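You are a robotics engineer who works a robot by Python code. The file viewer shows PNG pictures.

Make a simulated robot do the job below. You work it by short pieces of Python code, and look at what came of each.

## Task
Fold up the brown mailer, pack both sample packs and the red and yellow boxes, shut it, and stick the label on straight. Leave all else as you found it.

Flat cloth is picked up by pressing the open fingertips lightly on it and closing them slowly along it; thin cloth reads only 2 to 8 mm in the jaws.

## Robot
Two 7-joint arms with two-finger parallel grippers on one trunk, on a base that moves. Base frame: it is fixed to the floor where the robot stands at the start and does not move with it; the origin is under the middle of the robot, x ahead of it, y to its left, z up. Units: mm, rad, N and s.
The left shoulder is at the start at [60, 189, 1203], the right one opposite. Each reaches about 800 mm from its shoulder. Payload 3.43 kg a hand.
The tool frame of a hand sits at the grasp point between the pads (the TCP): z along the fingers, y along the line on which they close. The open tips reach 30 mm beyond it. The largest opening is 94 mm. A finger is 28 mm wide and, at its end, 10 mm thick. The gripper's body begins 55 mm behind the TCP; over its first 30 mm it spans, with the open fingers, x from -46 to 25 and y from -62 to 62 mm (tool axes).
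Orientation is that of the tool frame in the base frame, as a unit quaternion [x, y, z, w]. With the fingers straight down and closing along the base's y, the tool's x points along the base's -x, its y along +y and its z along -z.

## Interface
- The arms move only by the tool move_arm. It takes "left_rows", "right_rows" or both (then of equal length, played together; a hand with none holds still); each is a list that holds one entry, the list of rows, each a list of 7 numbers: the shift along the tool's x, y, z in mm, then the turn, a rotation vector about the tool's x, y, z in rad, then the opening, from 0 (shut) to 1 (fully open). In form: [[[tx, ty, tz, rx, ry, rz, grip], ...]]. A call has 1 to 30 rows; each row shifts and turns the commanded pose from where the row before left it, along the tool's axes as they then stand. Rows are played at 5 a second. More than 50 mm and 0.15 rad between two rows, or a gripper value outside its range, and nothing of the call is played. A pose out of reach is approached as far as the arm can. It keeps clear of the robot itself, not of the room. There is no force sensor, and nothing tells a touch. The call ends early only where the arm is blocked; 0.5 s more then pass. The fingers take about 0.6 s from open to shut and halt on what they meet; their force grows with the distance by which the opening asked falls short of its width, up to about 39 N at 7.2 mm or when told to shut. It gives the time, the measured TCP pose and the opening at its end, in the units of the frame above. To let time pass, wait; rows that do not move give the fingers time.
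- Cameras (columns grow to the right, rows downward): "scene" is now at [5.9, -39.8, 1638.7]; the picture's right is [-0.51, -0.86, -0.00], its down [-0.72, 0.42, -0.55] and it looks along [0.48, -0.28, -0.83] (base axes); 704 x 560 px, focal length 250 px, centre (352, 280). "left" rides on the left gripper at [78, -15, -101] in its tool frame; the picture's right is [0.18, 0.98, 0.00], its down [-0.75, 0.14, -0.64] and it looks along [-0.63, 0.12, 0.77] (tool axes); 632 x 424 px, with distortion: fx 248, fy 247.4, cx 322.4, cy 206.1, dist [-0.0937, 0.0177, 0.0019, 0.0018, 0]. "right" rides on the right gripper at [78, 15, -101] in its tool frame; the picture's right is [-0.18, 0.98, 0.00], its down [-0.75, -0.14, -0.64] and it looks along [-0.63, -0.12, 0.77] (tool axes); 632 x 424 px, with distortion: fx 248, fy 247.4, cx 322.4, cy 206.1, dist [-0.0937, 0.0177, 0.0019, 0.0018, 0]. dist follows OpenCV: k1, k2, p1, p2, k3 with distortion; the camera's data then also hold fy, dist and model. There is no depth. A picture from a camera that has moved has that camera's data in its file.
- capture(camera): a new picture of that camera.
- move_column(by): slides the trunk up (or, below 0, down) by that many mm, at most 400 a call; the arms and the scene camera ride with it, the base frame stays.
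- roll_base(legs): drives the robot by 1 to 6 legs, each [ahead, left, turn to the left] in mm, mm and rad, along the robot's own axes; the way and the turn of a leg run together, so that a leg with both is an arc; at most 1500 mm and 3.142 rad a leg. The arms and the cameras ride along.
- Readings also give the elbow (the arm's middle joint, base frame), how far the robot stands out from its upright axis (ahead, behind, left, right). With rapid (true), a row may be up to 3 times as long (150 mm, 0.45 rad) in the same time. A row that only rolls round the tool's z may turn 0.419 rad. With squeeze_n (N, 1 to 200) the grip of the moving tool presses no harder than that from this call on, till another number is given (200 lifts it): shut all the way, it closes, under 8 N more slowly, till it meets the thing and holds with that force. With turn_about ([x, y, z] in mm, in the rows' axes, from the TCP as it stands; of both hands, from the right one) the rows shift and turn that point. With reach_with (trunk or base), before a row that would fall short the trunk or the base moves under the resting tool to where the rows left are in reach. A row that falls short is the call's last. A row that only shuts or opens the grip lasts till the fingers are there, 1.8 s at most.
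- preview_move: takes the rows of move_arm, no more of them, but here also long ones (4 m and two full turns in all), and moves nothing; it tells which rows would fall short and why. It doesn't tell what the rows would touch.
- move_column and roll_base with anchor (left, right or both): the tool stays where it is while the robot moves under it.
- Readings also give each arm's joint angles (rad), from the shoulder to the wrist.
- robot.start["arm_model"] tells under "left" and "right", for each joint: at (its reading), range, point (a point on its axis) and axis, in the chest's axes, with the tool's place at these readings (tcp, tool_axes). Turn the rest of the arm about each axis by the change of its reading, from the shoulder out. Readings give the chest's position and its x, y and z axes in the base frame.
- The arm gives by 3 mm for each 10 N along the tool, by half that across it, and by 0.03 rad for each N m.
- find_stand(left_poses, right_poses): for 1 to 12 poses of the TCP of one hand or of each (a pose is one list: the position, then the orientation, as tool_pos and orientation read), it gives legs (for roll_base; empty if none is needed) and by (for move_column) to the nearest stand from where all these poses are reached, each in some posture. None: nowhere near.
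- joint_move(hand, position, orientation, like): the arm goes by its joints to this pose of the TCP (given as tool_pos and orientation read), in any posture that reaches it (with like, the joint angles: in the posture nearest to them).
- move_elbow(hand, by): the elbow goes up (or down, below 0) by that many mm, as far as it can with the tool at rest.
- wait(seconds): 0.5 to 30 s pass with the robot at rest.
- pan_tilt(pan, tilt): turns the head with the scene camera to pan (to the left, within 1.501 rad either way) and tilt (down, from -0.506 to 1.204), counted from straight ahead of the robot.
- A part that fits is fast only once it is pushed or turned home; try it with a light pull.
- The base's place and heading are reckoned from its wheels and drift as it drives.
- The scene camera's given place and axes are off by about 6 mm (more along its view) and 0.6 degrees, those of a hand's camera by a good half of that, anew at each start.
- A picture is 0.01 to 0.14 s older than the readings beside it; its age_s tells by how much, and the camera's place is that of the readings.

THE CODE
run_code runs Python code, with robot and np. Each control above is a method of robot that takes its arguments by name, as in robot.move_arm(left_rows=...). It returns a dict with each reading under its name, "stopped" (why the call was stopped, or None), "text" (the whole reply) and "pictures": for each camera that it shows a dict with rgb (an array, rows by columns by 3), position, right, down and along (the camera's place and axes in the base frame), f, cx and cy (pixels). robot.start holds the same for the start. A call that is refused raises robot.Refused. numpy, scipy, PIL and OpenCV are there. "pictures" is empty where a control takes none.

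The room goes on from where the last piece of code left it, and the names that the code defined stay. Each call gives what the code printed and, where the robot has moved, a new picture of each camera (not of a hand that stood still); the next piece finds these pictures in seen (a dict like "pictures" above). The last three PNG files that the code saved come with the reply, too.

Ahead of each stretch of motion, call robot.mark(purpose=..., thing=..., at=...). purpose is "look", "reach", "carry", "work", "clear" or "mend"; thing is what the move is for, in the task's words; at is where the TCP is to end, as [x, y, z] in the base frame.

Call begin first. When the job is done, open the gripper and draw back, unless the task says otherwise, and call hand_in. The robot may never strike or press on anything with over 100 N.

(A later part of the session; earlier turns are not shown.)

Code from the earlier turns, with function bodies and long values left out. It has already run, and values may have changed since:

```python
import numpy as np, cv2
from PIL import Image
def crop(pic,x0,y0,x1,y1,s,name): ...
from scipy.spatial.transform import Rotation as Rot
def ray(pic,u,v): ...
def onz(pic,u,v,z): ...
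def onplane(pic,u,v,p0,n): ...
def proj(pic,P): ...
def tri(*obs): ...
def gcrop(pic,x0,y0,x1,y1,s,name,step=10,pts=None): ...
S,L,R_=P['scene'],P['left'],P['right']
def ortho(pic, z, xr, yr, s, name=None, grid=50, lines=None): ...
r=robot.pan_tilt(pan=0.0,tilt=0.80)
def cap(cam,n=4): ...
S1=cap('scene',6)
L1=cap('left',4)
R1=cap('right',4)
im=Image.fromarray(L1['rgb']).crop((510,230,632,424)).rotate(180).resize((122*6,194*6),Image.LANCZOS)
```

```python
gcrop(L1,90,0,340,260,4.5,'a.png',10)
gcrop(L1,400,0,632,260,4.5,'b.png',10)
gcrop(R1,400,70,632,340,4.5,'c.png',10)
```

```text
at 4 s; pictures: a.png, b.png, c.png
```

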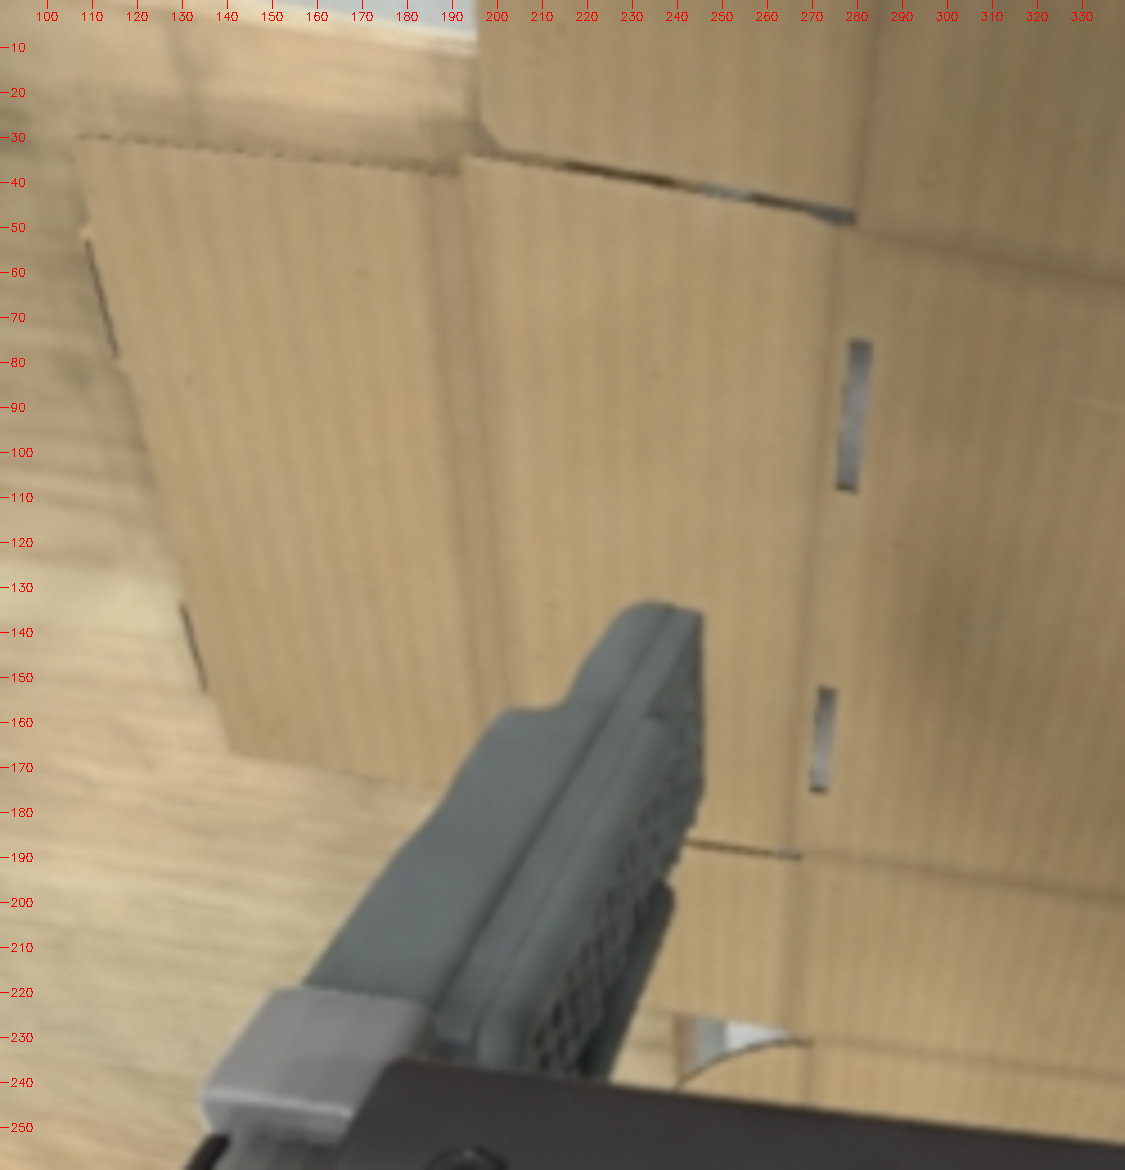

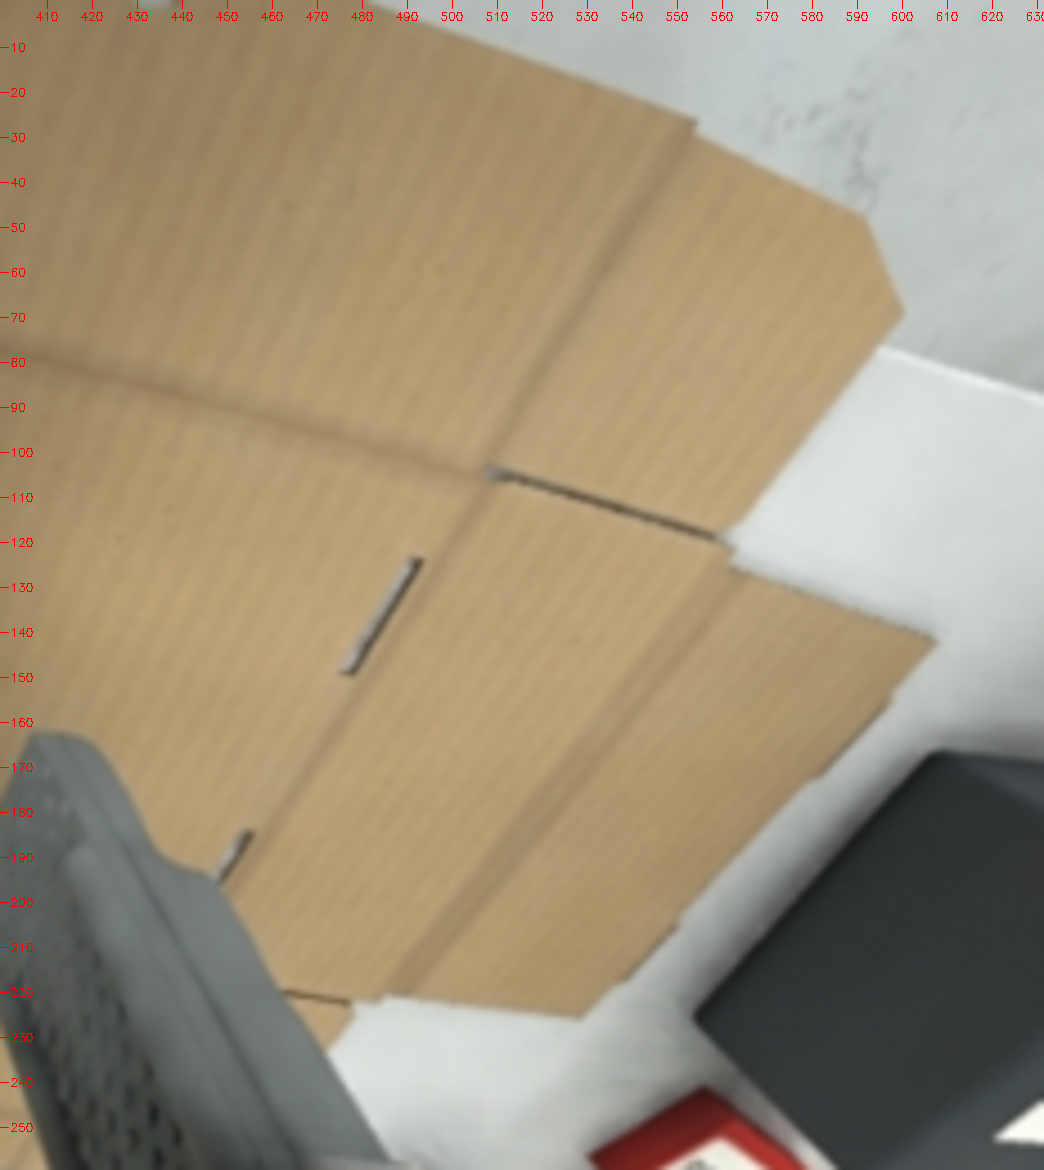

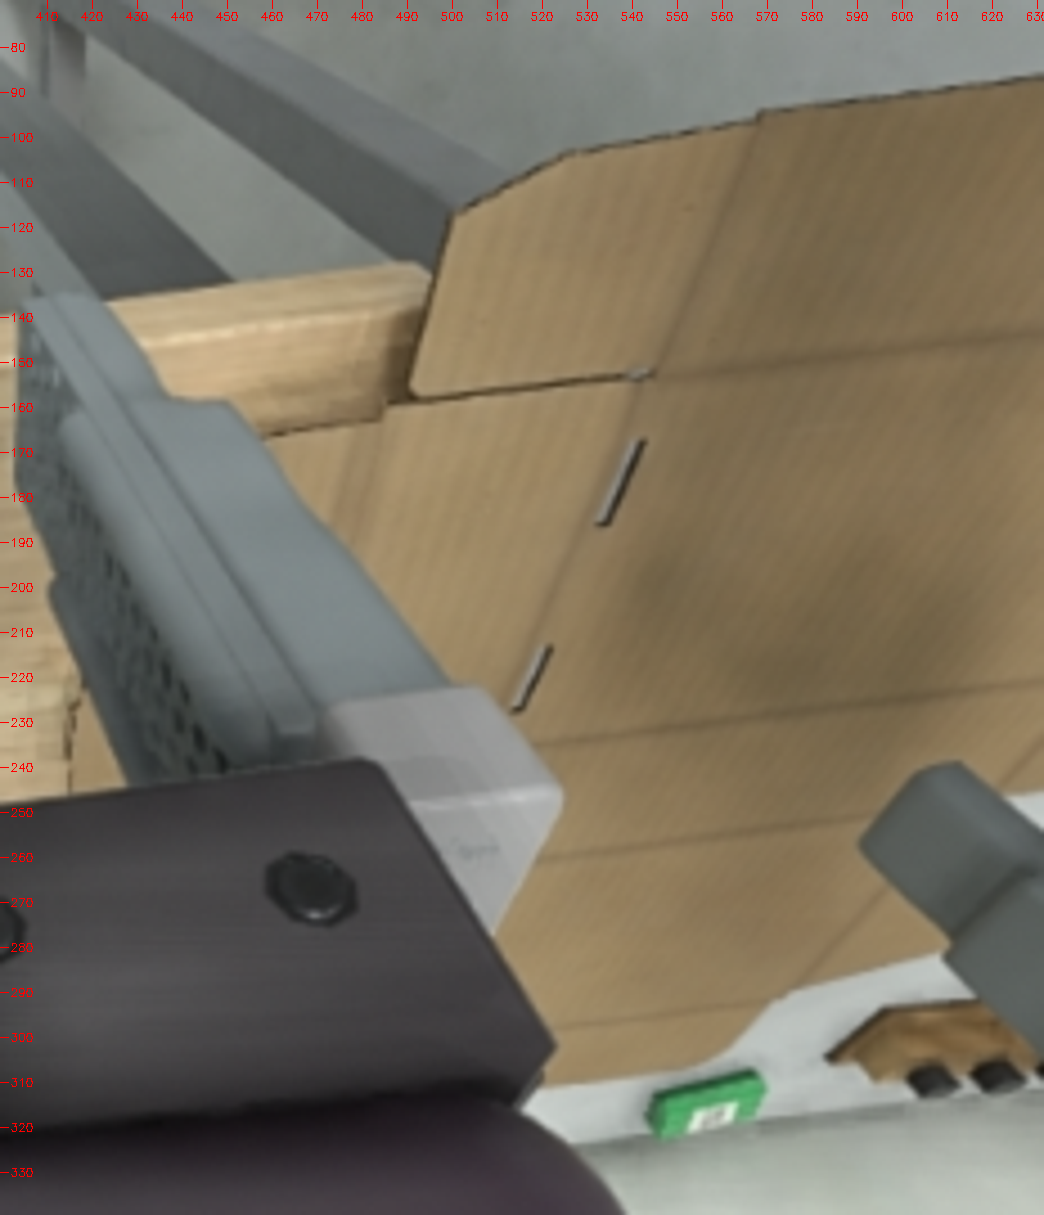

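```python
print(tri((L1,281,75),(R1,541.5,167)),tri((L1,281,75),(R_,270,227.5)),tri((R1,541.5,167),(R_,270,227.5)))
print(tri((L1,278,109),(R1,533.5,186.3)),tri((L1,278,109),(R_,273.5,242)),tri((R1,533.5,186.3),(R_,273.5,242)))
print(tri((L1,273.5,152.3),(R1,521,213)))
print(tri((L1,271.5,175.8),(R1,514.3,227.8)))
print(tri((L1,492,123.3),(L,131.5,127.3)),tri((R_,419,224),(L,131.5,127.3)))
print(tri((L1,476.8,149.5),(L,135,152.7)),tri((R_,415.5,238),(L,135,152.7)))
print(tri((L1,608,142),(L,275,153.7)),tri((L1,529,225.7),(L,256,236.3)),tri((L1,600.7,69),(L,205,76)),tri((L1,554.5,26),(L,125,31.5)))
```

```text
(array([ 429.4, -489. ,  802.4]), [1.7, 1.7]) (array([ 427.5, -487.7,  804.4]), [0.0, 0.0]) (array([ 431. , -489.3,  801.6]), [0.7, 0.7])
(array([ 461.2, -493.1,  802. ]), [1.4, 1.4]) (array([ 458.9, -492.1,  804.9]), [0.3, 0.3]) (array([ 462.1, -493.8,  802.2]), [0.3, 0.3])
(array([ 510.7, -501. ,  801.1]), [1.9, 1.9])
(array([ 542.5, -505.6,  800.8]), [2.0, 2.0])
(array([ 461.1, -267.9,  801.9]), [1.4, 1.4]) (array([ 462.5, -267.8,  803. ]), [0.5, 0.5])
(array([ 492.4, -271.9,  802.6]), [1.5, 1.5]) (array([ 493.4, -271.5,  803.5]), [0.2, 0.2])
(array([ 469.3, -110.1,  800. ]), [1.1, 1.1]) (array([ 609., -129.,  800.]), [1.6, 1.6]) (array([ 397.6, -181.9,  800.7]), [1.0, 1.0]) (array([ 369.4, -251.2,  801.1]), [0.7, 0.7])
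at 4 s; pictures: none, as the robot has not moved
```

```python
class Fr:
    def __init__(s,c,th): s.c=np.array(c,float); s.th=th; s.R=Rot.from_euler('z',th).as_matrix()
    def w(s,p): return np.array(p,float)@s.R.T+s.c
    def b(s,p): return (np.array(p,float)-s.c)@s.R
    def pic(s,p):
        q=dict(p);q['position']=s.b(p['position'])
        for k in('right','down','along'): q[k]=np.array(p[k])@s.R
        return q
B=Fr([502.5,-387,800],np.radians(-8.4))
ortho(B.pic(L1),2.5,(-180,200),(-300,300),2.3,'a.png',grid=20)
ortho(B.pic(R1),2.5,(-180,420),(-300,250),2.0,'b.png',grid=20)
ortho(B.pic(S),2.5,(-180,480),(-300,330),1.8,'c.png',grid=20);
```

```text
at 4 s; pictures: a.png, b.png, c.png
```

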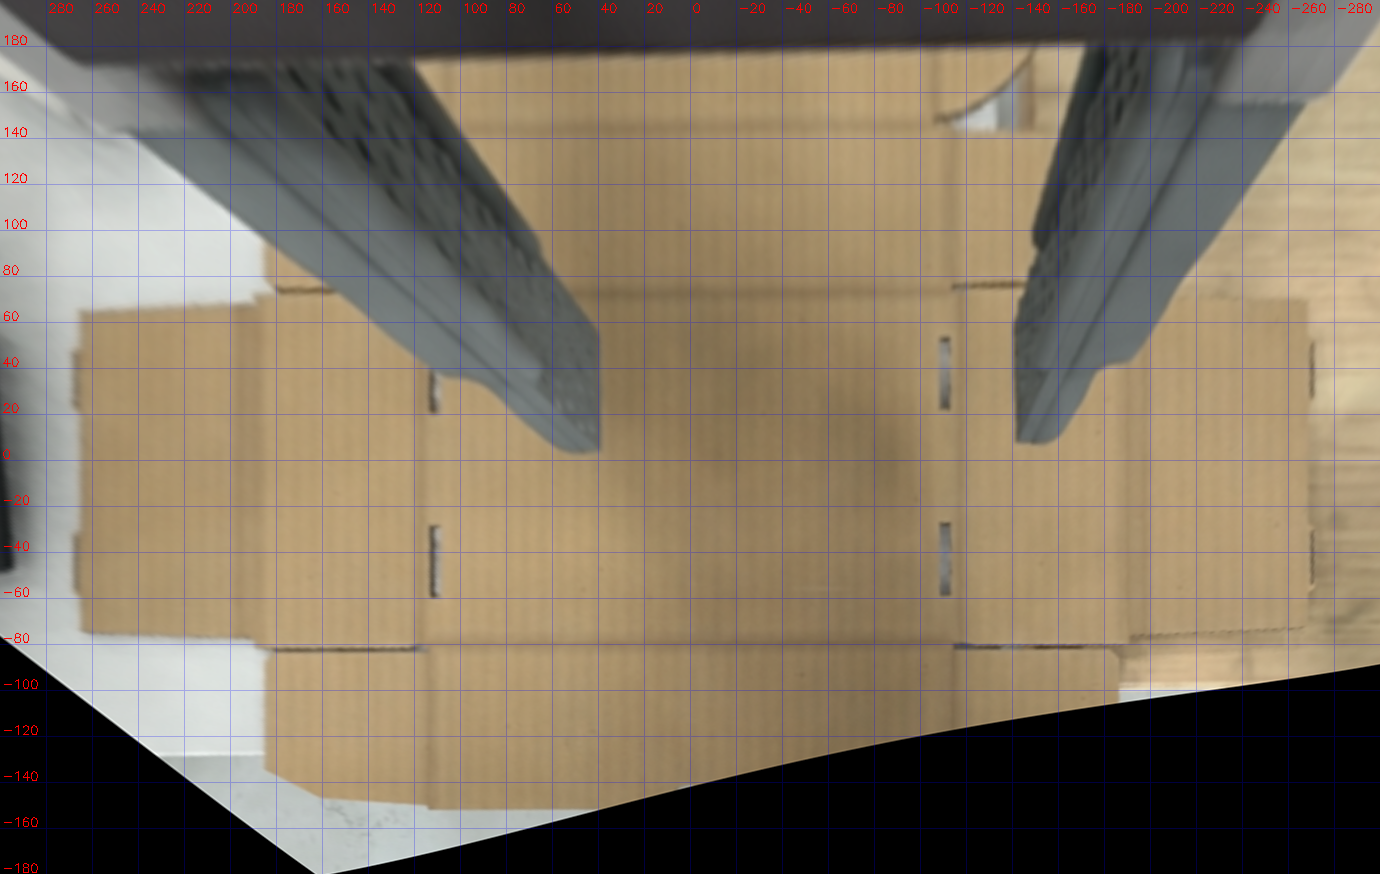

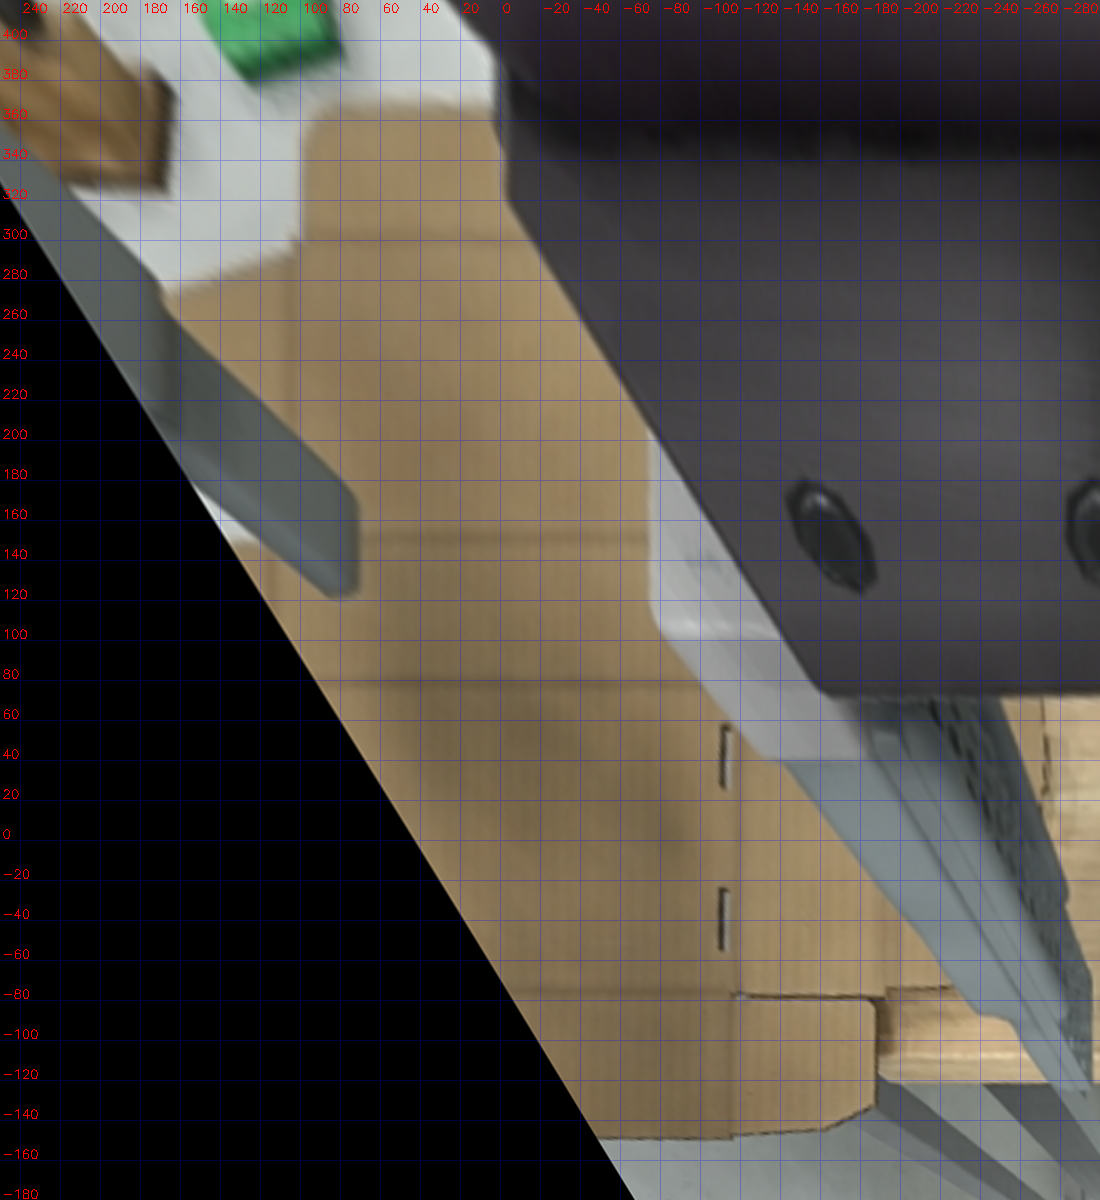

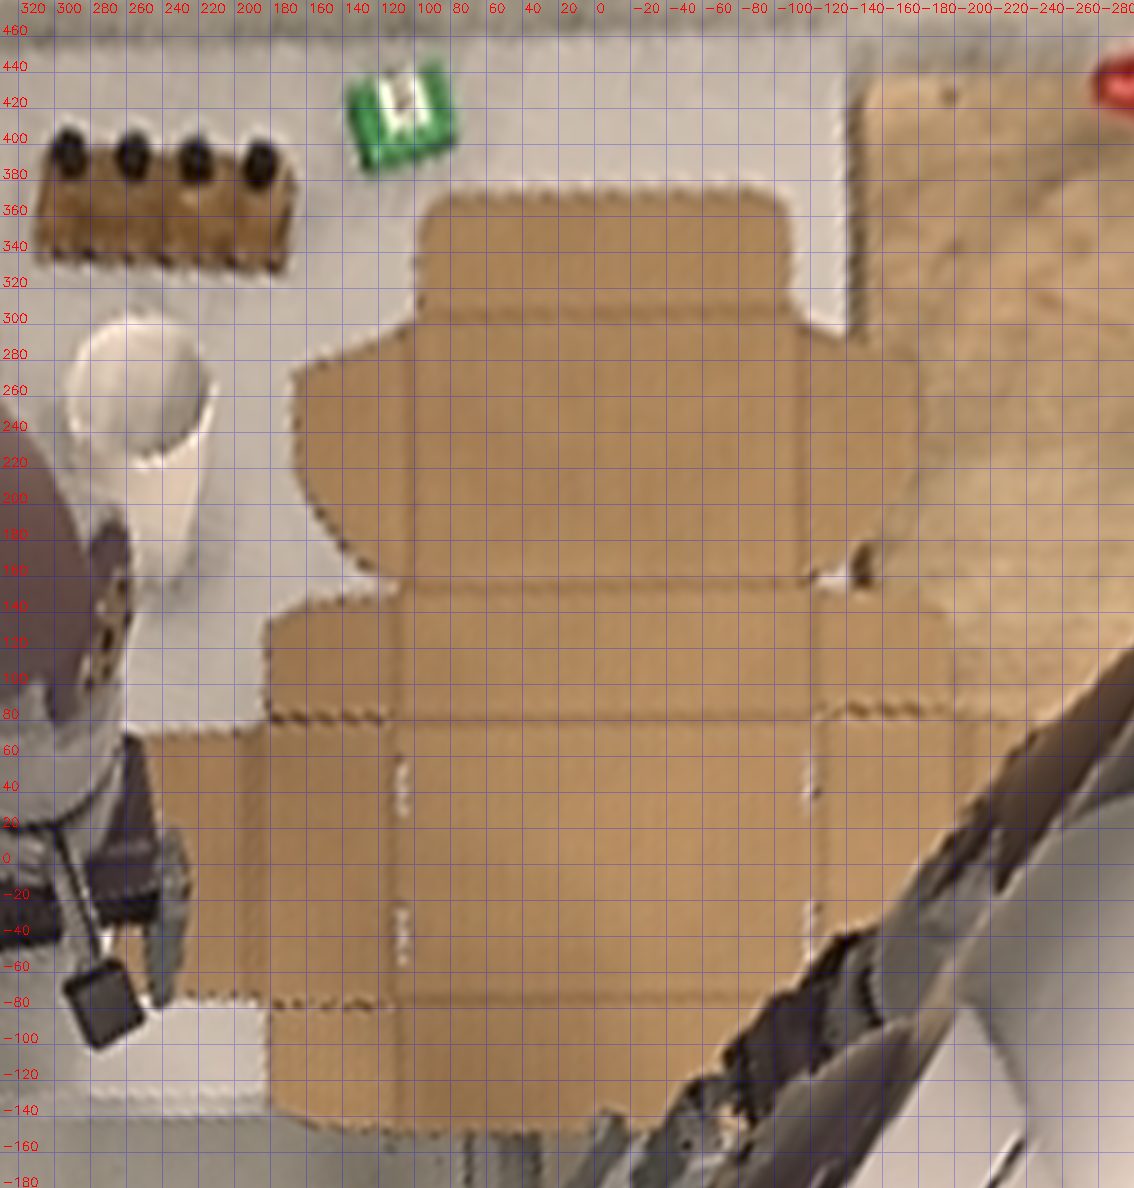

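```python
def pose_of(r,h): return np.array(r[h+'_tool_pos'],float),Rot.from_quat(r[h+'_orientation']).as_matrix()
p,Rm=pose_of(r,'left')
for uv in [(246,136),(239,134),(232,133),(225,140),(215,156),(202,158),(186,182),(157,219),(150,220),(134,243),(186,224)]:
    q=onplane(L1,*uv,p+Rm[:,0]*14,Rm[:,0]);print(uv,(q-p)@Rm)
gcrop(L1,110,120,270,320,6,'a.png',10)
gcrop(S1,460,330,570,420,10,'b.png',10)
gcrop(S1,340,290,420,380,10,'c.png',10)
AM=robot.start['arm_model']
def fk(h,q,chest=None):
    m=AM[h];T=np.eye(4);pts=[]
    for i in range(7):
        a=np.array(m['axis'][i]);a/=np.linalg.norm(a);pt=np.array(m['point'][i])
        pts.append(T[:3,:3]@pt+T[:3,3])
        Rr=Rot.from_rotvec(a*(q[i]-m['at'][i])).as_matrix();M=np.eye(4);M[:3,:3]=Rr;M[:3,3]=pt-Rr@pt;T=T@M
    p=T[:3,:3]@np.array(m['tcp'])+T[:3,3];Rr=T[:3,:3]@np.array(m['tool_axes']).T
    pts=np.array(pts)
    if chest is not None:
        c,A=chest;p=A@p+c;Rr=A@Rr;pts=pts@A.T+c
    return p,Rr,pts
def chest_of(r):
    A=np.array(r['chest axes'])
    return np.array(r['chest position']),A
for h in('left','right'):
    for A in (np.array(r['chest axes']),np.array(r['chest axes']).T):
        print(fk(h,r[h+'_joint angles'],(np.array(r['chest position']),A))[0],r[h+'_tool_pos'])
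```

```text
(246, 136) [ 14.  -44.1  27.4]
(239, 134) [ 14.  -48.3  28.6]
(232, 133) [ 14.  -52.2  28.5]
(225, 140) [ 14.  -53.2  19.2]
(215, 156) [ 14.  -52.6   2.1]
(202, 158) [ 14.  -57.4  -1.2]
(186, 182) [ 14.  -56.7 -20.4]
(157, 219) [ 14.  -57.4 -42.2]
(150, 220) [ 14.  -59.3 -43.1]
(134, 243) [ 14.  -59.  -53.1]
(186, 224) [ 14.  -47.4 -42.6]
[ 471.4 -342.1  950.5] [455.3, -449.9, 949.2]
[ 453.7 -447.9  949.4] [455.3, -449.9, 949.2]
[ 368.1 -669.7  968.3] [270.4, -739.3, 964.8]
[ 268.7 -737.4  966.6] [270.4, -739.3, 964.8]
at 4 s; pictures: a.png, b.png, c.png
```

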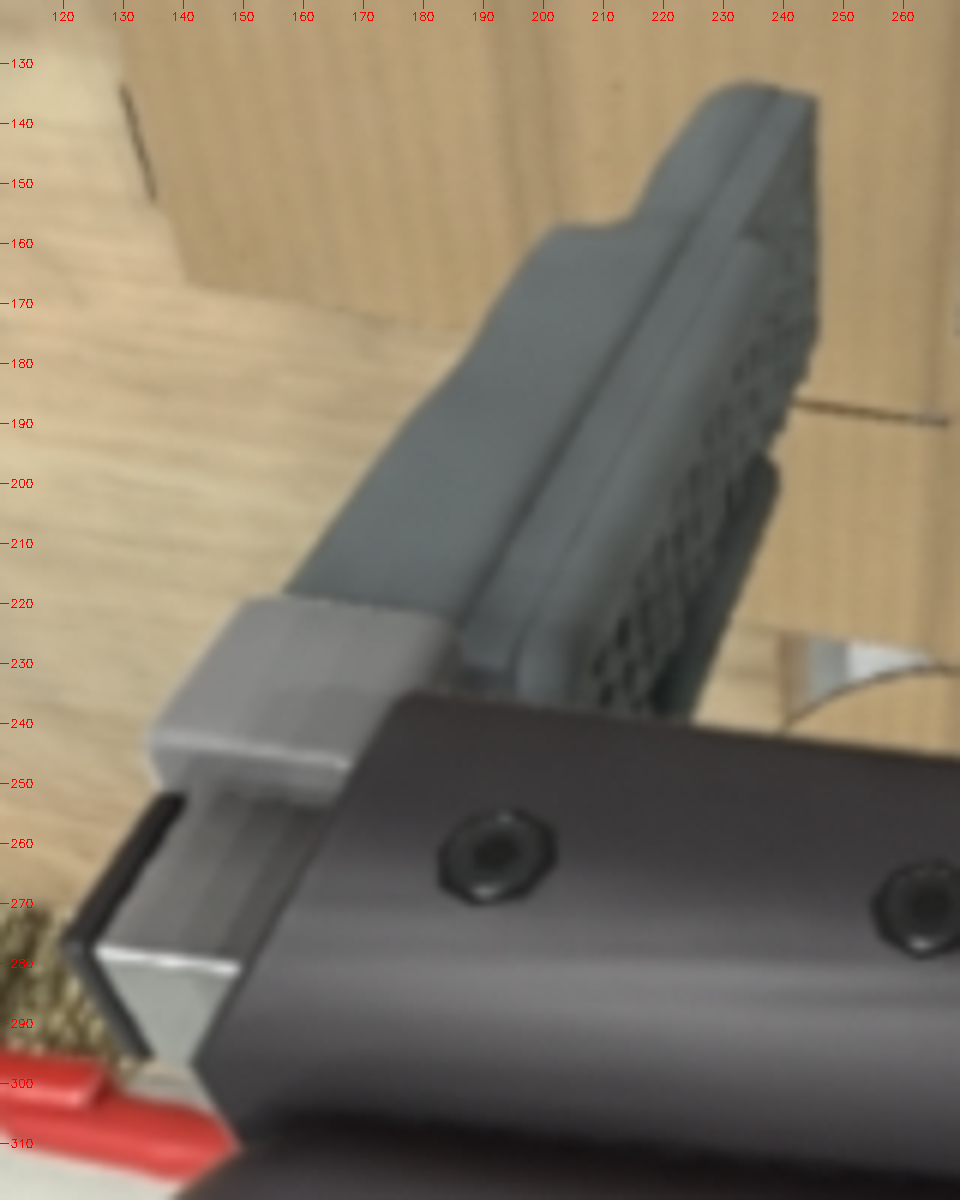

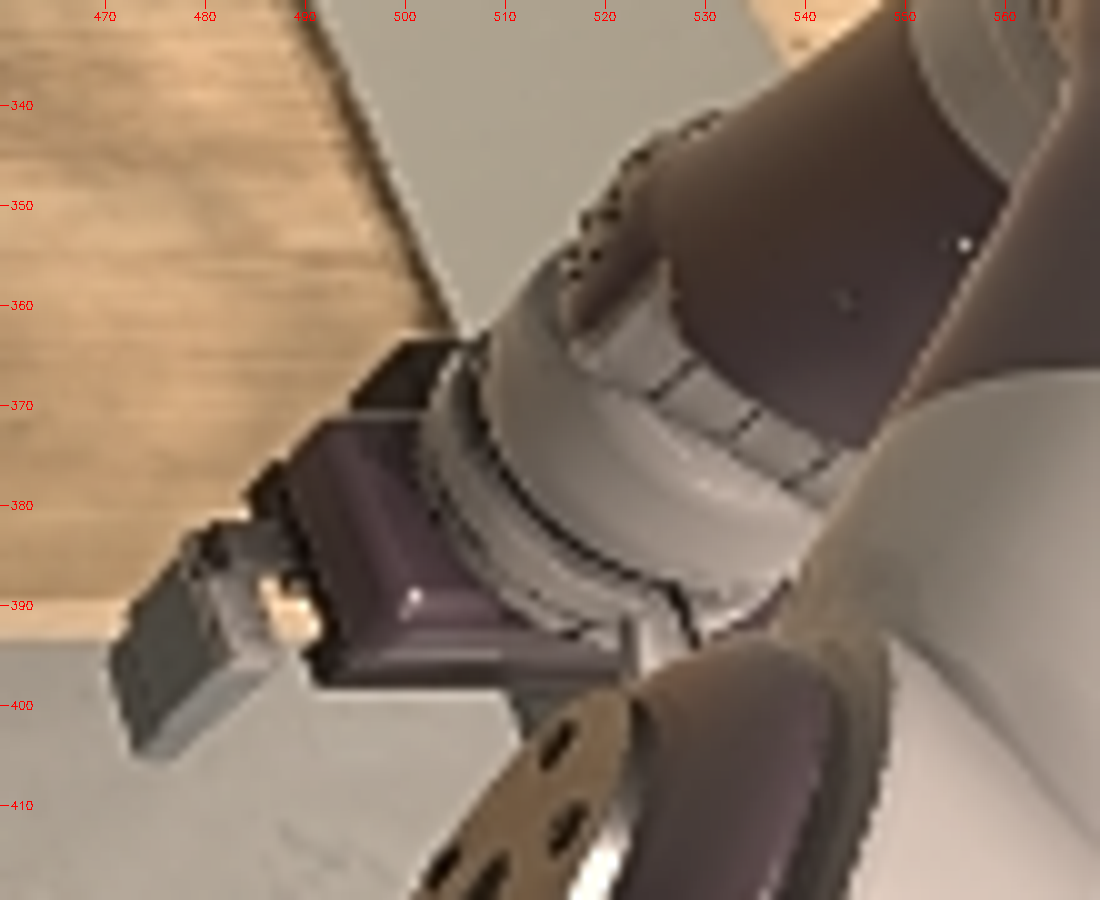

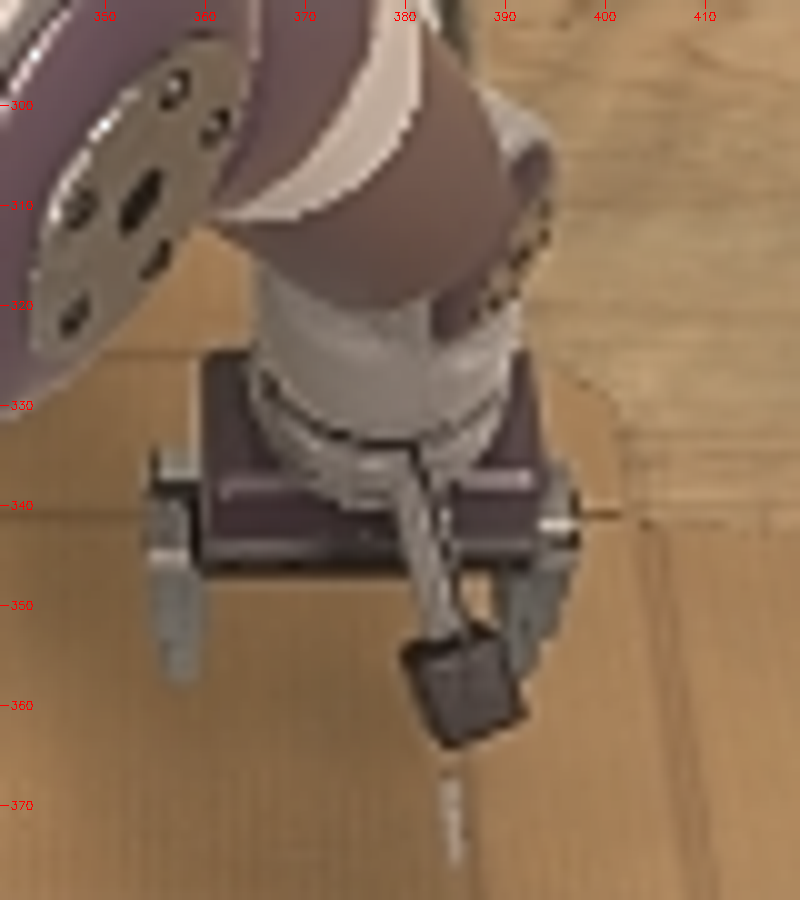

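```python
from scipy.spatial.transform import Slerp
B=Fr([501.5,-387,800],np.radians(-8.4))
def U(v): v=np.array(v,float); return v/np.linalg.norm(v)
def ori(z,x):
    z=U(z);x=np.array(x,float);x=U(x-z*(x@z));return np.stack([x,np.cross(z,x),z],1)
def Rx(d): return Rot.from_euler('x',d,degrees=True).as_matrix()
def Ry(d): return Rot.from_euler('y',d,degrees=True).as_matrix()
def Rz(d): return Rot.from_euler('z',d,degrees=True).as_matrix()
DOWN=ori([0,0,-1],[-1,0,0])
def PW(pt,R,g,ref=(0,0,30),F=None):
    # pose in the box frame, given by the place of the tool point ref -> world (p,R,g)
    F=F or B
    return (F.w(np.array(pt,float)-R@np.array(ref,float)),F.R@R,g)
CMD={}
def sync(r,hs=('left','right'),g=None):
    for h in hs:
        p,Rm=pose_of(r,h);CMD[h]=(p,Rm,CMD[h][2] if h in CMD else 1.0)
sync(r)
def lin(a,b,v=45,w=0.14,n=None):
    ang=Rot.from_matrix(a[1].T@b[1]).as_rotvec()
    if n is None: n=int(max(1,np.ceil(np.linalg.norm(b[0]-a[0])/v),np.ceil(np.linalg.norm(ang)/w)))
    return [(a[0]+(b[0]-a[0])*t,a[1]@Rot.from_rotvec(ang*t).as_matrix(),a[2]+(b[2]-a[2])*t) for t in np.arange(1,n+1)/n]
def chain(a,keys,v=45,w=0.14):
    out=[]
    for k in keys:
        out+=lin(a,k,v,w);a=k
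    return out
def flow(a,keys,v=42,w=0.135,blend=0.35,nmin=1):
    # smooth way through the keys (corners rounded), resampled evenly in time
    K=[a]+list(keys);D=[]
    for i in range(len(K)-1):
        D+=lin(K[i],K[i+1],v/20,w/20)
    D=[a]+D;Pp=np.array([d[0] for d in D]);Q=Rot.from_matrix(np.array([d[1] for d in D])).as_quat();G=np.array([d[2] for d in D])
    for i in range(1,len(Q)):
        if Q[i]@Q[i-1]<0:Q[i]*=-1
    N=len(D);m=int(20*blend*2);A=np.c_[Pp,Q,G];A2=A.copy()
    for i in range(N):
        k=min(m,i,N-1-i);A2[i]=A[i-k:i+k+1].mean(0)
    n=max(nmin,int(np.ceil((N-1)/20)));out=[]
    for t in np.arange(1,n+1)/n:
        x=t*(N-1);i=min(int(x),N-2);q=A2[i]+(A2[i+1]-A2[i])*(x-i)
        out.append((q[:3],Rot.from_quat(q[3:7]).as_matrix(),float(q[7])))
    return out
def rows_of(a,ps):
    rows=[]
    for b in ps:
        rows.append([float(x) for x in list(a[1].T@(b[0]-a[0]))+list(Rot.from_matrix(a[1].T@b[1]).as_rotvec())+[min(1,max(0,b[2]))]]);a=b
    return rows
def pad(Lp,Rp):
    d={}
    n=max(len(Lp or []),len(Rp or []))
    for h,ps in(('left',Lp),('right',Rp)):
        if ps: d[h]=list(ps)+[ps[-1]]*(n-len(ps))
    return d,n
def prev(Lp=None,Rp=None):
    d,n=pad(Lp,Rp)
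    idx=list(range(n)) if n<=30 else sorted(set(np.linspace(0,n-1,30).round().astype(int)))
    kw={h+'_rows':[rows_of(CMD[h],[ps[i] for i in idx])] for h,ps in d.items()}
    t=robot.preview_move(**kw)['text'];print('preview',n,'rows:',t)
def status(r):
    for h in('left','right'):
        p,Rm=pose_of(r,h);c=CMD[h]
        print(h,'tip',B.b(p+Rm[:,2]*30),'err',B.R.T@(p-c[0]),'rot',np.degrees(B.R.T@Rot.from_matrix(Rm@c[1].T).as_rotvec()),'w',r[h+'_width'],'q',r[h+'_joint angles'])
    print('t',r['time'],'chest z',r['chest position'][2],'stopped',r['stopped'])
LOG=[]
def play(Lp=None,Rp=None,quiet=False,**kw):
    global r
    d,n=pad(Lp,Rp);nc=int(np.ceil(n/30));cuts=np.linspace(0,n,nc+1).round().astype(int)
    for i0,i1 in zip(cuts[:-1],cuts[1:]):
        k={h+'_rows':[rows_of(CMD[h],ps[i0:i1])] for h,ps in d.items()}
        r=robot.move_arm(**k,**kw);LOG.append(r['text'])
        for h,ps in d.items(): CMD[h]=ps[i1-1]
        if r['stopped']:
            print('STOPPED',r['text']);status(r);sync(r,list(d));raise RuntimeError('stopped')
    if not quiet: status(r)
    return r
def mark(purpose,thing,pose): robot.mark(purpose=purpose,thing=thing,at=[round(float(x),1) for x in pose[0]])
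# first reach
RF=Ry(-45)@DOWN
print(RF[:,2],RF[:,0])
K=(-13,0,30)
Lp=flow(CMD['left'],[PW([5,48,45],DOWN,1),PW([5,48,12],DOWN,1)])
Rp=flow(CMD['right'],[PW([-190,-110,10],RF,0,K),PW([-165,-70,-17],RF,0,K)])
prev(Lp,Rp)
def fw(th,rad=50):
    t=np.radians(th)
    if th<=45: pt=np.array([-77-72*np.cos(t),0,72*np.sin(t)])+22*np.array([.7071,0,-.7071])
    else: pt=np.array([-77-rad*np.cos(t),0,rad*np.sin(t)])
    pt=pt+np.array([-np.sin(t)*2,-70,-np.cos(t)*2+2])
    return PW(pt,RF,0,K)
prev(Lp,Rp+[fw(t) for t in range(0,131,10)])
```

```text
[ 0.7  0.  -0.7] [-0.7  0.  -0.7]
preview 9 rows: right hand would fall short: row 3, 4, 5, 6, 7, 8, 9 (row 3: joint 2, 7 at its end (1 is at the shoulder); short by 9.0 mm and 0.017 rad; the last pose is in reach with the trunk moved by 150.0 mm; with reach_with the robot looks for a place from which the rows are in reach)
preview 23 rows: right hand would fall short: row 3, 4, 5, 6, 7, 8, 9 (row 3: joint 2, 7 at its end (1 is at the shoulder); short by 9.0 mm and 0.017 rad; another posture of the arm reaches the last pose; with reach_with the robot looks for a place from which the rows are in reach)
at 4 s; pictures: scene
```

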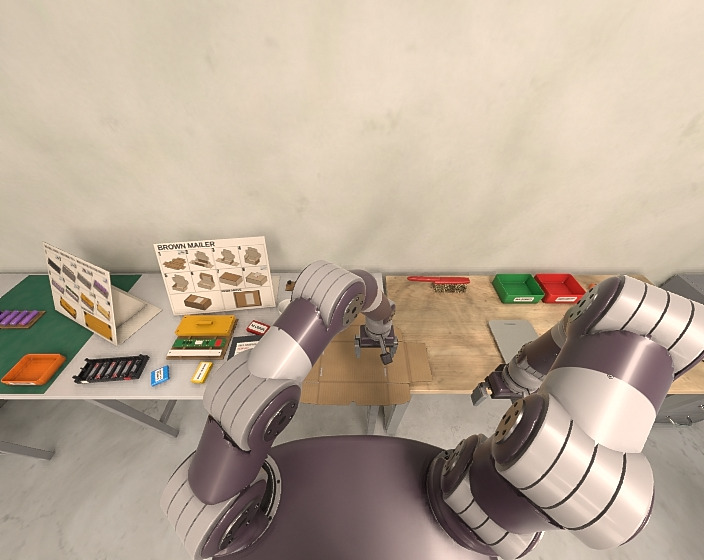

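```python
RNG=np.array(AM['left']['range'])
def setup(h):
    m=AM[h];p0,R0,pts=fk(h,np.zeros(7));return p0,R0,pts
Z0={h:setup(h) for h in('left','right')}
for h in Z0: print(h,Z0[h][0],'\n',Z0[h][1].round(3),'\n',Z0[h][2])
def axes0(h):
    out=[]
    for i in range(7):
        q=np.zeros(7);q[i]=0.1
        out.append(Rot.from_matrix(fk(h,q)[1]@Z0[h][1].T).as_rotvec()*10)
    return np.array(out)
AX={h:axes0(h) for h in Z0}
with np.printoptions(precision=3): print(AX)
```

```text
left [ 57.6 191.6 793.2] 
 [[ 1.  0. -0.]
 [-0.  1.  0.]
 [ 0. -0.  1.]] 
 [[ 58.6 190.3 -99.8]
 [ 58.5 190.5   0.2]
 [ 58.3 190.7 159. ]
 [ 92.8 191.  317.8]
 [ 58.1 191.  404.3]
 [ 57.8 191.3 588.2]
 [ 57.7 191.4 658.2]]
right [  57.6 -186.   793.7] 
 [[ 1.  0. -0.]
 [-0.  1.  0.]
 [ 0. -0.  1.]] 
 [[  58.6 -187.3  -99.3]
 [  58.5 -187.2    0.7]
 [  58.3 -186.9  159.5]
 [  92.9 -186.7  318.3]
 [  58.1 -186.6  404.8]
 [  57.9 -186.3  588.7]
 [  57.8 -186.2  658.7]]
{'left': array([[-0.001,  0.001,  1.   ],
       [ 0.   ,  1.   , -0.001],
       [ 0.   ,  1.   , -0.001],
       [ 0.   ,  1.   , -0.001],
       [ 0.001, -0.001, -1.   ],
       [ 0.   ,  1.   , -0.001],
       [ 0.001, -0.001, -1.   ]]), 'right': array([[ 0.001, -0.001, -1.   ],
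       [ 0.   ,  1.   , -0.001],
       [ 0.   ,  1.   , -0.001],
       [ 0.   ,  1.   , -0.001],
       [-0.001,  0.001,  1.   ],
       [ 0.   ,  1.   , -0.001],
       [-0.001,  0.001,  1.   ]])}
at 4 s; pictures: none, as the robot has not moved
```

```python
def chest_of(r): return np.array(r['chest position'],float),np.array(r['chest axes'],float).T
SH={'left':np.array([58.5,190.5,0.2]),'right':np.array([58.5,-187.2,0.7])}
def wrap(a): return (a+np.pi)%(2*np.pi)-np.pi
def ikall(h,pose,ch=None,phis=np.arange(1.0,5.0,0.04)):
    c,A=ch or chest_of(r);s=1 if h=='left' else -1
    p=A.T@(pose[0]-c);Rm=A.T@pose[1];w=p-205*Rm[:,2]-SH[h]
    out=[]
    for flip in(0,1):
        az=np.arctan2(w[1],w[0]);rho=np.hypot(w[0],w[1])
        if flip: az=wrap(az+np.pi);rho=-rho
        q1=s*az
        if abs(q1)>RNG[0,1]: continue
        for ph in phis:
            e=np.array([rho,w[2]])-(270.4*np.array([np.sin(ph),np.cos(ph)])-35*np.array([np.cos(ph),-np.sin(ph)]))
            d=np.linalg.norm(e);a,b=158.8,162.5
            cc=(d*d-a*a-b*b)/(2*a*b)
            if abs(cc)>1: continue
            for sg in(1,-1):
                g=sg*np.arccos(cc);q3=g-0.2139;q2=np.arctan2(e[0],e[1])-np.arctan2(b*np.sin(g),a+b*np.cos(g));q4=ph-q2-q3
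                if not(RNG[1,0]<q2<RNG[1,1] and RNG[2,0]<q3<RNG[2,1] and RNG[3,0]<q4<RNG[3,1]): continue
                M=(Rz(np.degrees(az))@Ry(np.degrees(ph))).T@Rm
                b6=np.arccos(np.clip(M[2,2],-1,1));a5=np.arctan2(M[1,2],M[0,2]);a7=np.arctan2(M[2,1],-M[2,0])
                for q5,q6,q7 in((a5,b6,a7),(wrap(a5+np.pi),-b6,wrap(a7+np.pi))):
                    q=np.array([q1,q2,q3,q4,-s*q5,q6,-s*q7])
                    mg=np.minimum(q-RNG[:,0],RNG[:,1]-q).min()
                    if mg>0: out.append((mg,q))
    return out
def ikinfo(h,pose,dz=0,dx=0):
    c,A=chest_of(r);o=ikall(h,pose,(c+A@np.array([dx,0,dz]),A))
    for nm,sel in(('A',[x for x in o if x[1][5]>0]),('B',[x for x in o if x[1][5]<=0])):
        if sel:
            mg,q=max(sel,key=lambda x:x[0]);ph=[x[1][1:4].sum() for x in sel]
            print('  ',nm,'margin %.2f'%mg,np.array2string(q,precision=2),'phi %.2f..%.2f'%(min(ph),max(ph)))
        else: print('  ',nm,'none')
ikinfo('right',CMD['right']);ikinfo('left',CMD['left'])
for dz in(0,100):
  for yaw in(0,30,60):
    for th in(0,120):
        R_f=Rz(yaw)@RF
        pt=[-135,-70,-17] if th==0 else [-52,-70,43]
        print(dz,yaw,th);ikinfo('right',PW(pt,R_f,0,K),dz)
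```

```text
A margin 0.56 [ 0.75  0.25  0.66  2.01 -0.    0.22 -0.75] phi 2.64..3.04
   B none
   A margin 0.42 [-0.64  0.77  0.26  1.57  0.    0.54  0.64] phi 2.20..2.60
   B none
0 0 0
   A none
   B margin 0.77 [-1.02  1.09  0.89  1.78  0.71 -1.2   0.56] phi 3.48..4.92
0 0 120
   A none
   B margin 0.72 [-0.66  0.79  0.89  1.85  0.52 -1.1   0.26] phi 3.20..3.72
0 30 0
   A none
   B margin 0.53 [-0.34  1.03  1.12  1.7  -0.12 -1.48 -0.11] phi 3.60..4.12
0 30 120
   A none
   B margin 0.70 [-0.19  0.76  0.96  1.85 -0.24 -1.19 -0.14] phi 3.28..3.76
0 60 0
   A margin 0.06 [0.19 0.61 1.59 1.19 2.13 0.9  2.83] phi 3.40..3.48
   B margin 0.75 [ 0.19  1.05  0.9   1.73 -0.86 -1.07 -0.58] phi 3.40..3.84
0 60 120
   A margin 0.08 [0.13 0.72 0.95 1.65 2.13 0.87 2.92] phi 3.28..3.44
   B margin 0.83 [ 0.13  0.79  0.83  1.74 -0.98 -0.89 -0.26] phi 3.04..3.52
100 0 0
   A margin 0.11 [2.12 1.93 1.48 0.8  2.2  0.85 1.61] phi 3.36..4.36
   B margin 0.84 [-1.02  1.52  0.71  1.49  0.73 -1.17  0.54] phi 3.36..4.56
100 0 120
   A none
   B margin 0.86 [-0.66  1.2   0.8   1.55  0.51 -1.14  0.28] phi 3.24..3.68
100 30 0
   A none
   B margin 0.61 [-0.34  1.43  1.02  1.31 -0.12 -1.4  -0.1 ] phi 3.52..3.96
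100 30 120
   A none
   B margin 0.78 [-0.19  1.19  0.87  1.55 -0.24 -1.23 -0.15] phi 3.32..3.76
100 60 0
   A margin 0.08 [0.19 1.15 1.51 0.7  2.11 0.88 2.87] phi 3.32..3.48
   B margin 0.94 [ 0.19  1.55  0.61  1.52 -0.86 -1.07 -0.58] phi 3.32..3.76
100 60 120
   A margin 0.08 [0.13 1.06 1.03 1.23 2.13 0.87 2.92] phi 3.28..3.44
   B margin 1.01 [ 0.13  1.26  0.62  1.55 -0.93 -0.94 -0.34] phi 3.08..3.52
at 4 s; pictures: none, as the robot has not moved
```

```python
def fkp(h,q,g): 
    p,Rm,_=fk(h,q,chest_of(r));return (p,Rm,g)
def bestq(h,pose,br,like=None):
    o=[x for x in ikall(h,pose) if (x[1][5]>0)==(br=='A')]
    if like is None: return max(o,key=lambda x:x[0])[1]
    return min(o,key=lambda x:np.linalg.norm(x[1]-like)-2*min(x[0],0.4))[1]
def jkeys(h,qs,gs,n=6):
    out=[]
    for (qa,ga),(qb,gb) in zip(zip(qs[:-1],gs[:-1]),zip(qs[1:],gs[1:])):
        for t in np.arange(1,n+1)/n: out.append(fkp(h,np.array(qa)+(np.array(qb)-np.array(qa))*t,ga+(gb-ga)*t))
    return out
def tips(ps): 
    return np.array([B.b(p[0]+p[1][:,2]*30) for p in ps])
RF=Ry(-45)@Rx(35)@DOWN;print(RF[:,2],RF[:,0])
K=(-13,-8,30)
print('corner check',RF@np.array([-13,8,30]),RF@np.array([-13,-8,30]))
pre=PW([-172,-85,-5],RF,0,K)
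qb=bestq('right',pre,'B');print(np.array2string(qb,precision=2))
q0=np.array(r['right_joint angles']);qm=q0+(qb-q0)*0.42;qm[4]=0
ks=jkeys('right',[q0,qm,qb],[1,0.5,0]);print(tips(ks))
```

```text
[ 0.6  0.6 -0.6] [-0.7  0.  -0.7]
corner check [23.3 23.8 -4.9] [ 29.8  10.7 -11.4]
[ 0.31  1.22  1.06  1.73 -0.8  -1.49 -0.21]
[[-168.  -378.9  113.2]
 [-158.4 -375.3   90.5]
 [-150.4 -370.    68.8]
 [-144.2 -363.3   48.2]
 [-139.8 -355.2   28.9]
 [-137.3 -346.1   11. ]
 [-129.1 -315.3  -10.7]
 [-125.4 -274.3  -27.4]
 [-128.7 -226.   -37.1]
 [-140.1 -174.3  -38. ]
 [-159.2 -123.7  -29.2]
 [-184.3  -78.9  -10.8]]
at 4 s; pictures: none, as the robot has not moved
```

```python
K=(-13,-8,30)
def tilt(az,t): return Rz(az)@Ry(-t)@Rz(-az)
Wr=(0,0,-205)
k1=PW([-225,-325,295],tilt(-40,27)@DOWN,0.5,Wr)
k2=PW([-178,-130,22],Ry(-43)@Rx(28)@DOWN,0,K)
k3=PW([-160,-75,-15],RF,0,K)
Rp=flow(CMD['right'],[k1,k2,k3]);print(tips(Rp))
Lp=flow(CMD['left'],[PW([5,48,50],DOWN,1),PW([5,48,12],DOWN,1)],nmin=len(Rp))
def fw(th,rad=50,y=-70):
    t=np.radians(th)
    if th<=45: pt=np.array([-77-72*np.cos(t),0,72*np.sin(t)])+22*np.array([.7071,0,-.7071])
    else: pt=np.array([-77-rad*np.cos(t),0,rad*np.sin(t)])
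    pt=pt+np.array([-np.sin(t)*2,y,-np.cos(t)*2+2])
    return PW(pt,RF,0,K)
prev(Lp,Rp+[fw(t) for t in range(0,131,10)])
```

```text
[[-167.9 -385.4  120.8]
 [-158.6 -388.5  107.2]
 [-149.4 -391.5   94.1]
 [-146.2 -377.7   81.8]
 [-151.7 -339.7   70.2]
 [-158.4 -299.    59.1]
 [-165.2 -258.3   48.5]
 [-172.3 -217.7   38.3]
 [-179.7 -177.2   28.5]
 [-186.3 -137.2   18.3]
 [-183.  -101.4    1.2]
 [-172.4  -68.4  -20.9]]
preview 26 rows: right hand would fall short: row 8, 9, 10, 11 (row 8: the arm would meet the robot's body; short by 6.0 mm and 0.017 rad; another posture of the arm reaches the last pose; with reach_with the robot looks for a place from which the rows are in reach)
at 4 s; pictures: scene
```

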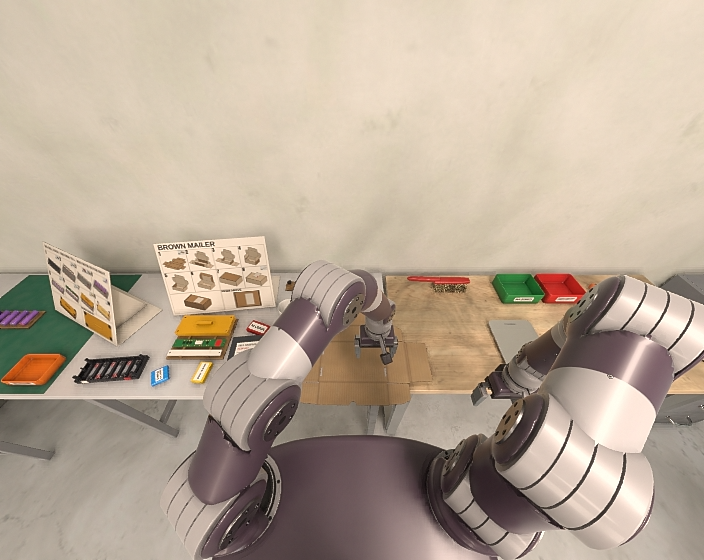

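```python
for a,b in((42,45),(38,45),(38,35),(35,45)):
    RF=Ry(-a)@Rx(b)@DOWN
    k1=PW([-215,-330,290],tilt(-40,25)@DOWN,0.5,Wr)
    k2=PW([-162,-150,14],Ry(-a+3)@Rx(b-12)@DOWN,0,K)
    k3=PW([-152,-80,-12],RF,0,K)
    Rp=flow(CMD['right'],[k1,k2,k3])
    def fw(th,rad=50,y=-70):
        t=np.radians(th);e=90-a
        if th<=e: pt=np.array([-77-72*np.cos(t),0,72*np.sin(t)])+22*np.array([np.cos(np.radians(e)),0,-np.sin(np.radians(e))])
        else: pt=np.array([-77-rad*np.cos(t),0,rad*np.sin(t)])
        pt=pt+np.array([-np.sin(t)*2,y,-np.cos(t)*2+2])
        return PW(pt,RF,0,K)
    print(a,b);prev(Lp,Rp+[fw(t) for t in range(0,131,10)])
```

```text
42 45
preview 26 rows: every row is in reach
38 45
preview 26 rows: every row is in reach
38 35
preview 25 rows: right hand would fall short: row 8, 9, 10, 11 (row 8: the arm would meet the robot's body; short by 25.0 mm and 0.07 rad; another posture of the arm reaches the last pose; with reach_with the robot looks for a place from which the rows are in reach)
35 45
preview 26 rows: every row is in reach
at 4 s; pictures: scene
```

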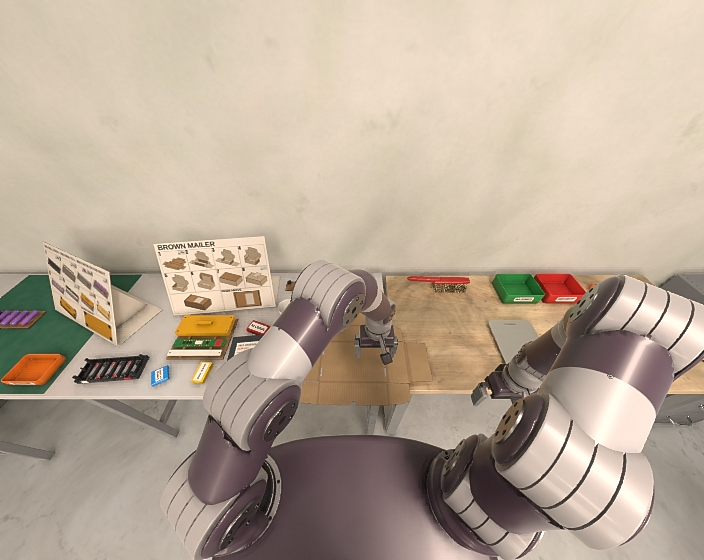

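```python
a,b=42,45
RF=Ry(-a)@Rx(b)@DOWN
k1=PW([-215,-330,290],tilt(-40,25)@DOWN,0.5,Wr)
k2=PW([-164,-150,16],Ry(-a+3)@Rx(b-12)@DOWN,0,K)
k3=PW([-152,-76,-14],RF,0,K)
Rp=flow(CMD['right'],[k1,k2,k3])
Lp=flow(CMD['left'],[PW([5,48,45],DOWN,1),PW([5,48,8],DOWN,1)],nmin=len(Rp)-2)
Lp+=lin(Lp[-1],PW([5,48,0],DOWN,1),n=2)
prev(Lp,Rp)
mark('reach','brown mailer (base and front wall)',Rp[-1])
play(Lp,Rp);
```

```text
preview 12 rows: every row is in reach
left tip [ 6.9 49.   2.5] err [1.8 1.  2.5] rot [ 0.  -0.2 -0.3] w 93.8 q [-0.344, 1.028, 0.305, 1.491, -0.002, 0.314, 0.328]
right tip [-164.6  -68.8  -17.3] err [0.9 1.7 1.3] rot [-0.1  0.4 -0.2] w 0.0 q [0.37, 0.923, 1.415, 1.319, -1.086, -1.201, 0.126]
t 7.7 chest z 1198.2 stopped None
at 8 s; pictures: scene, right, left
```

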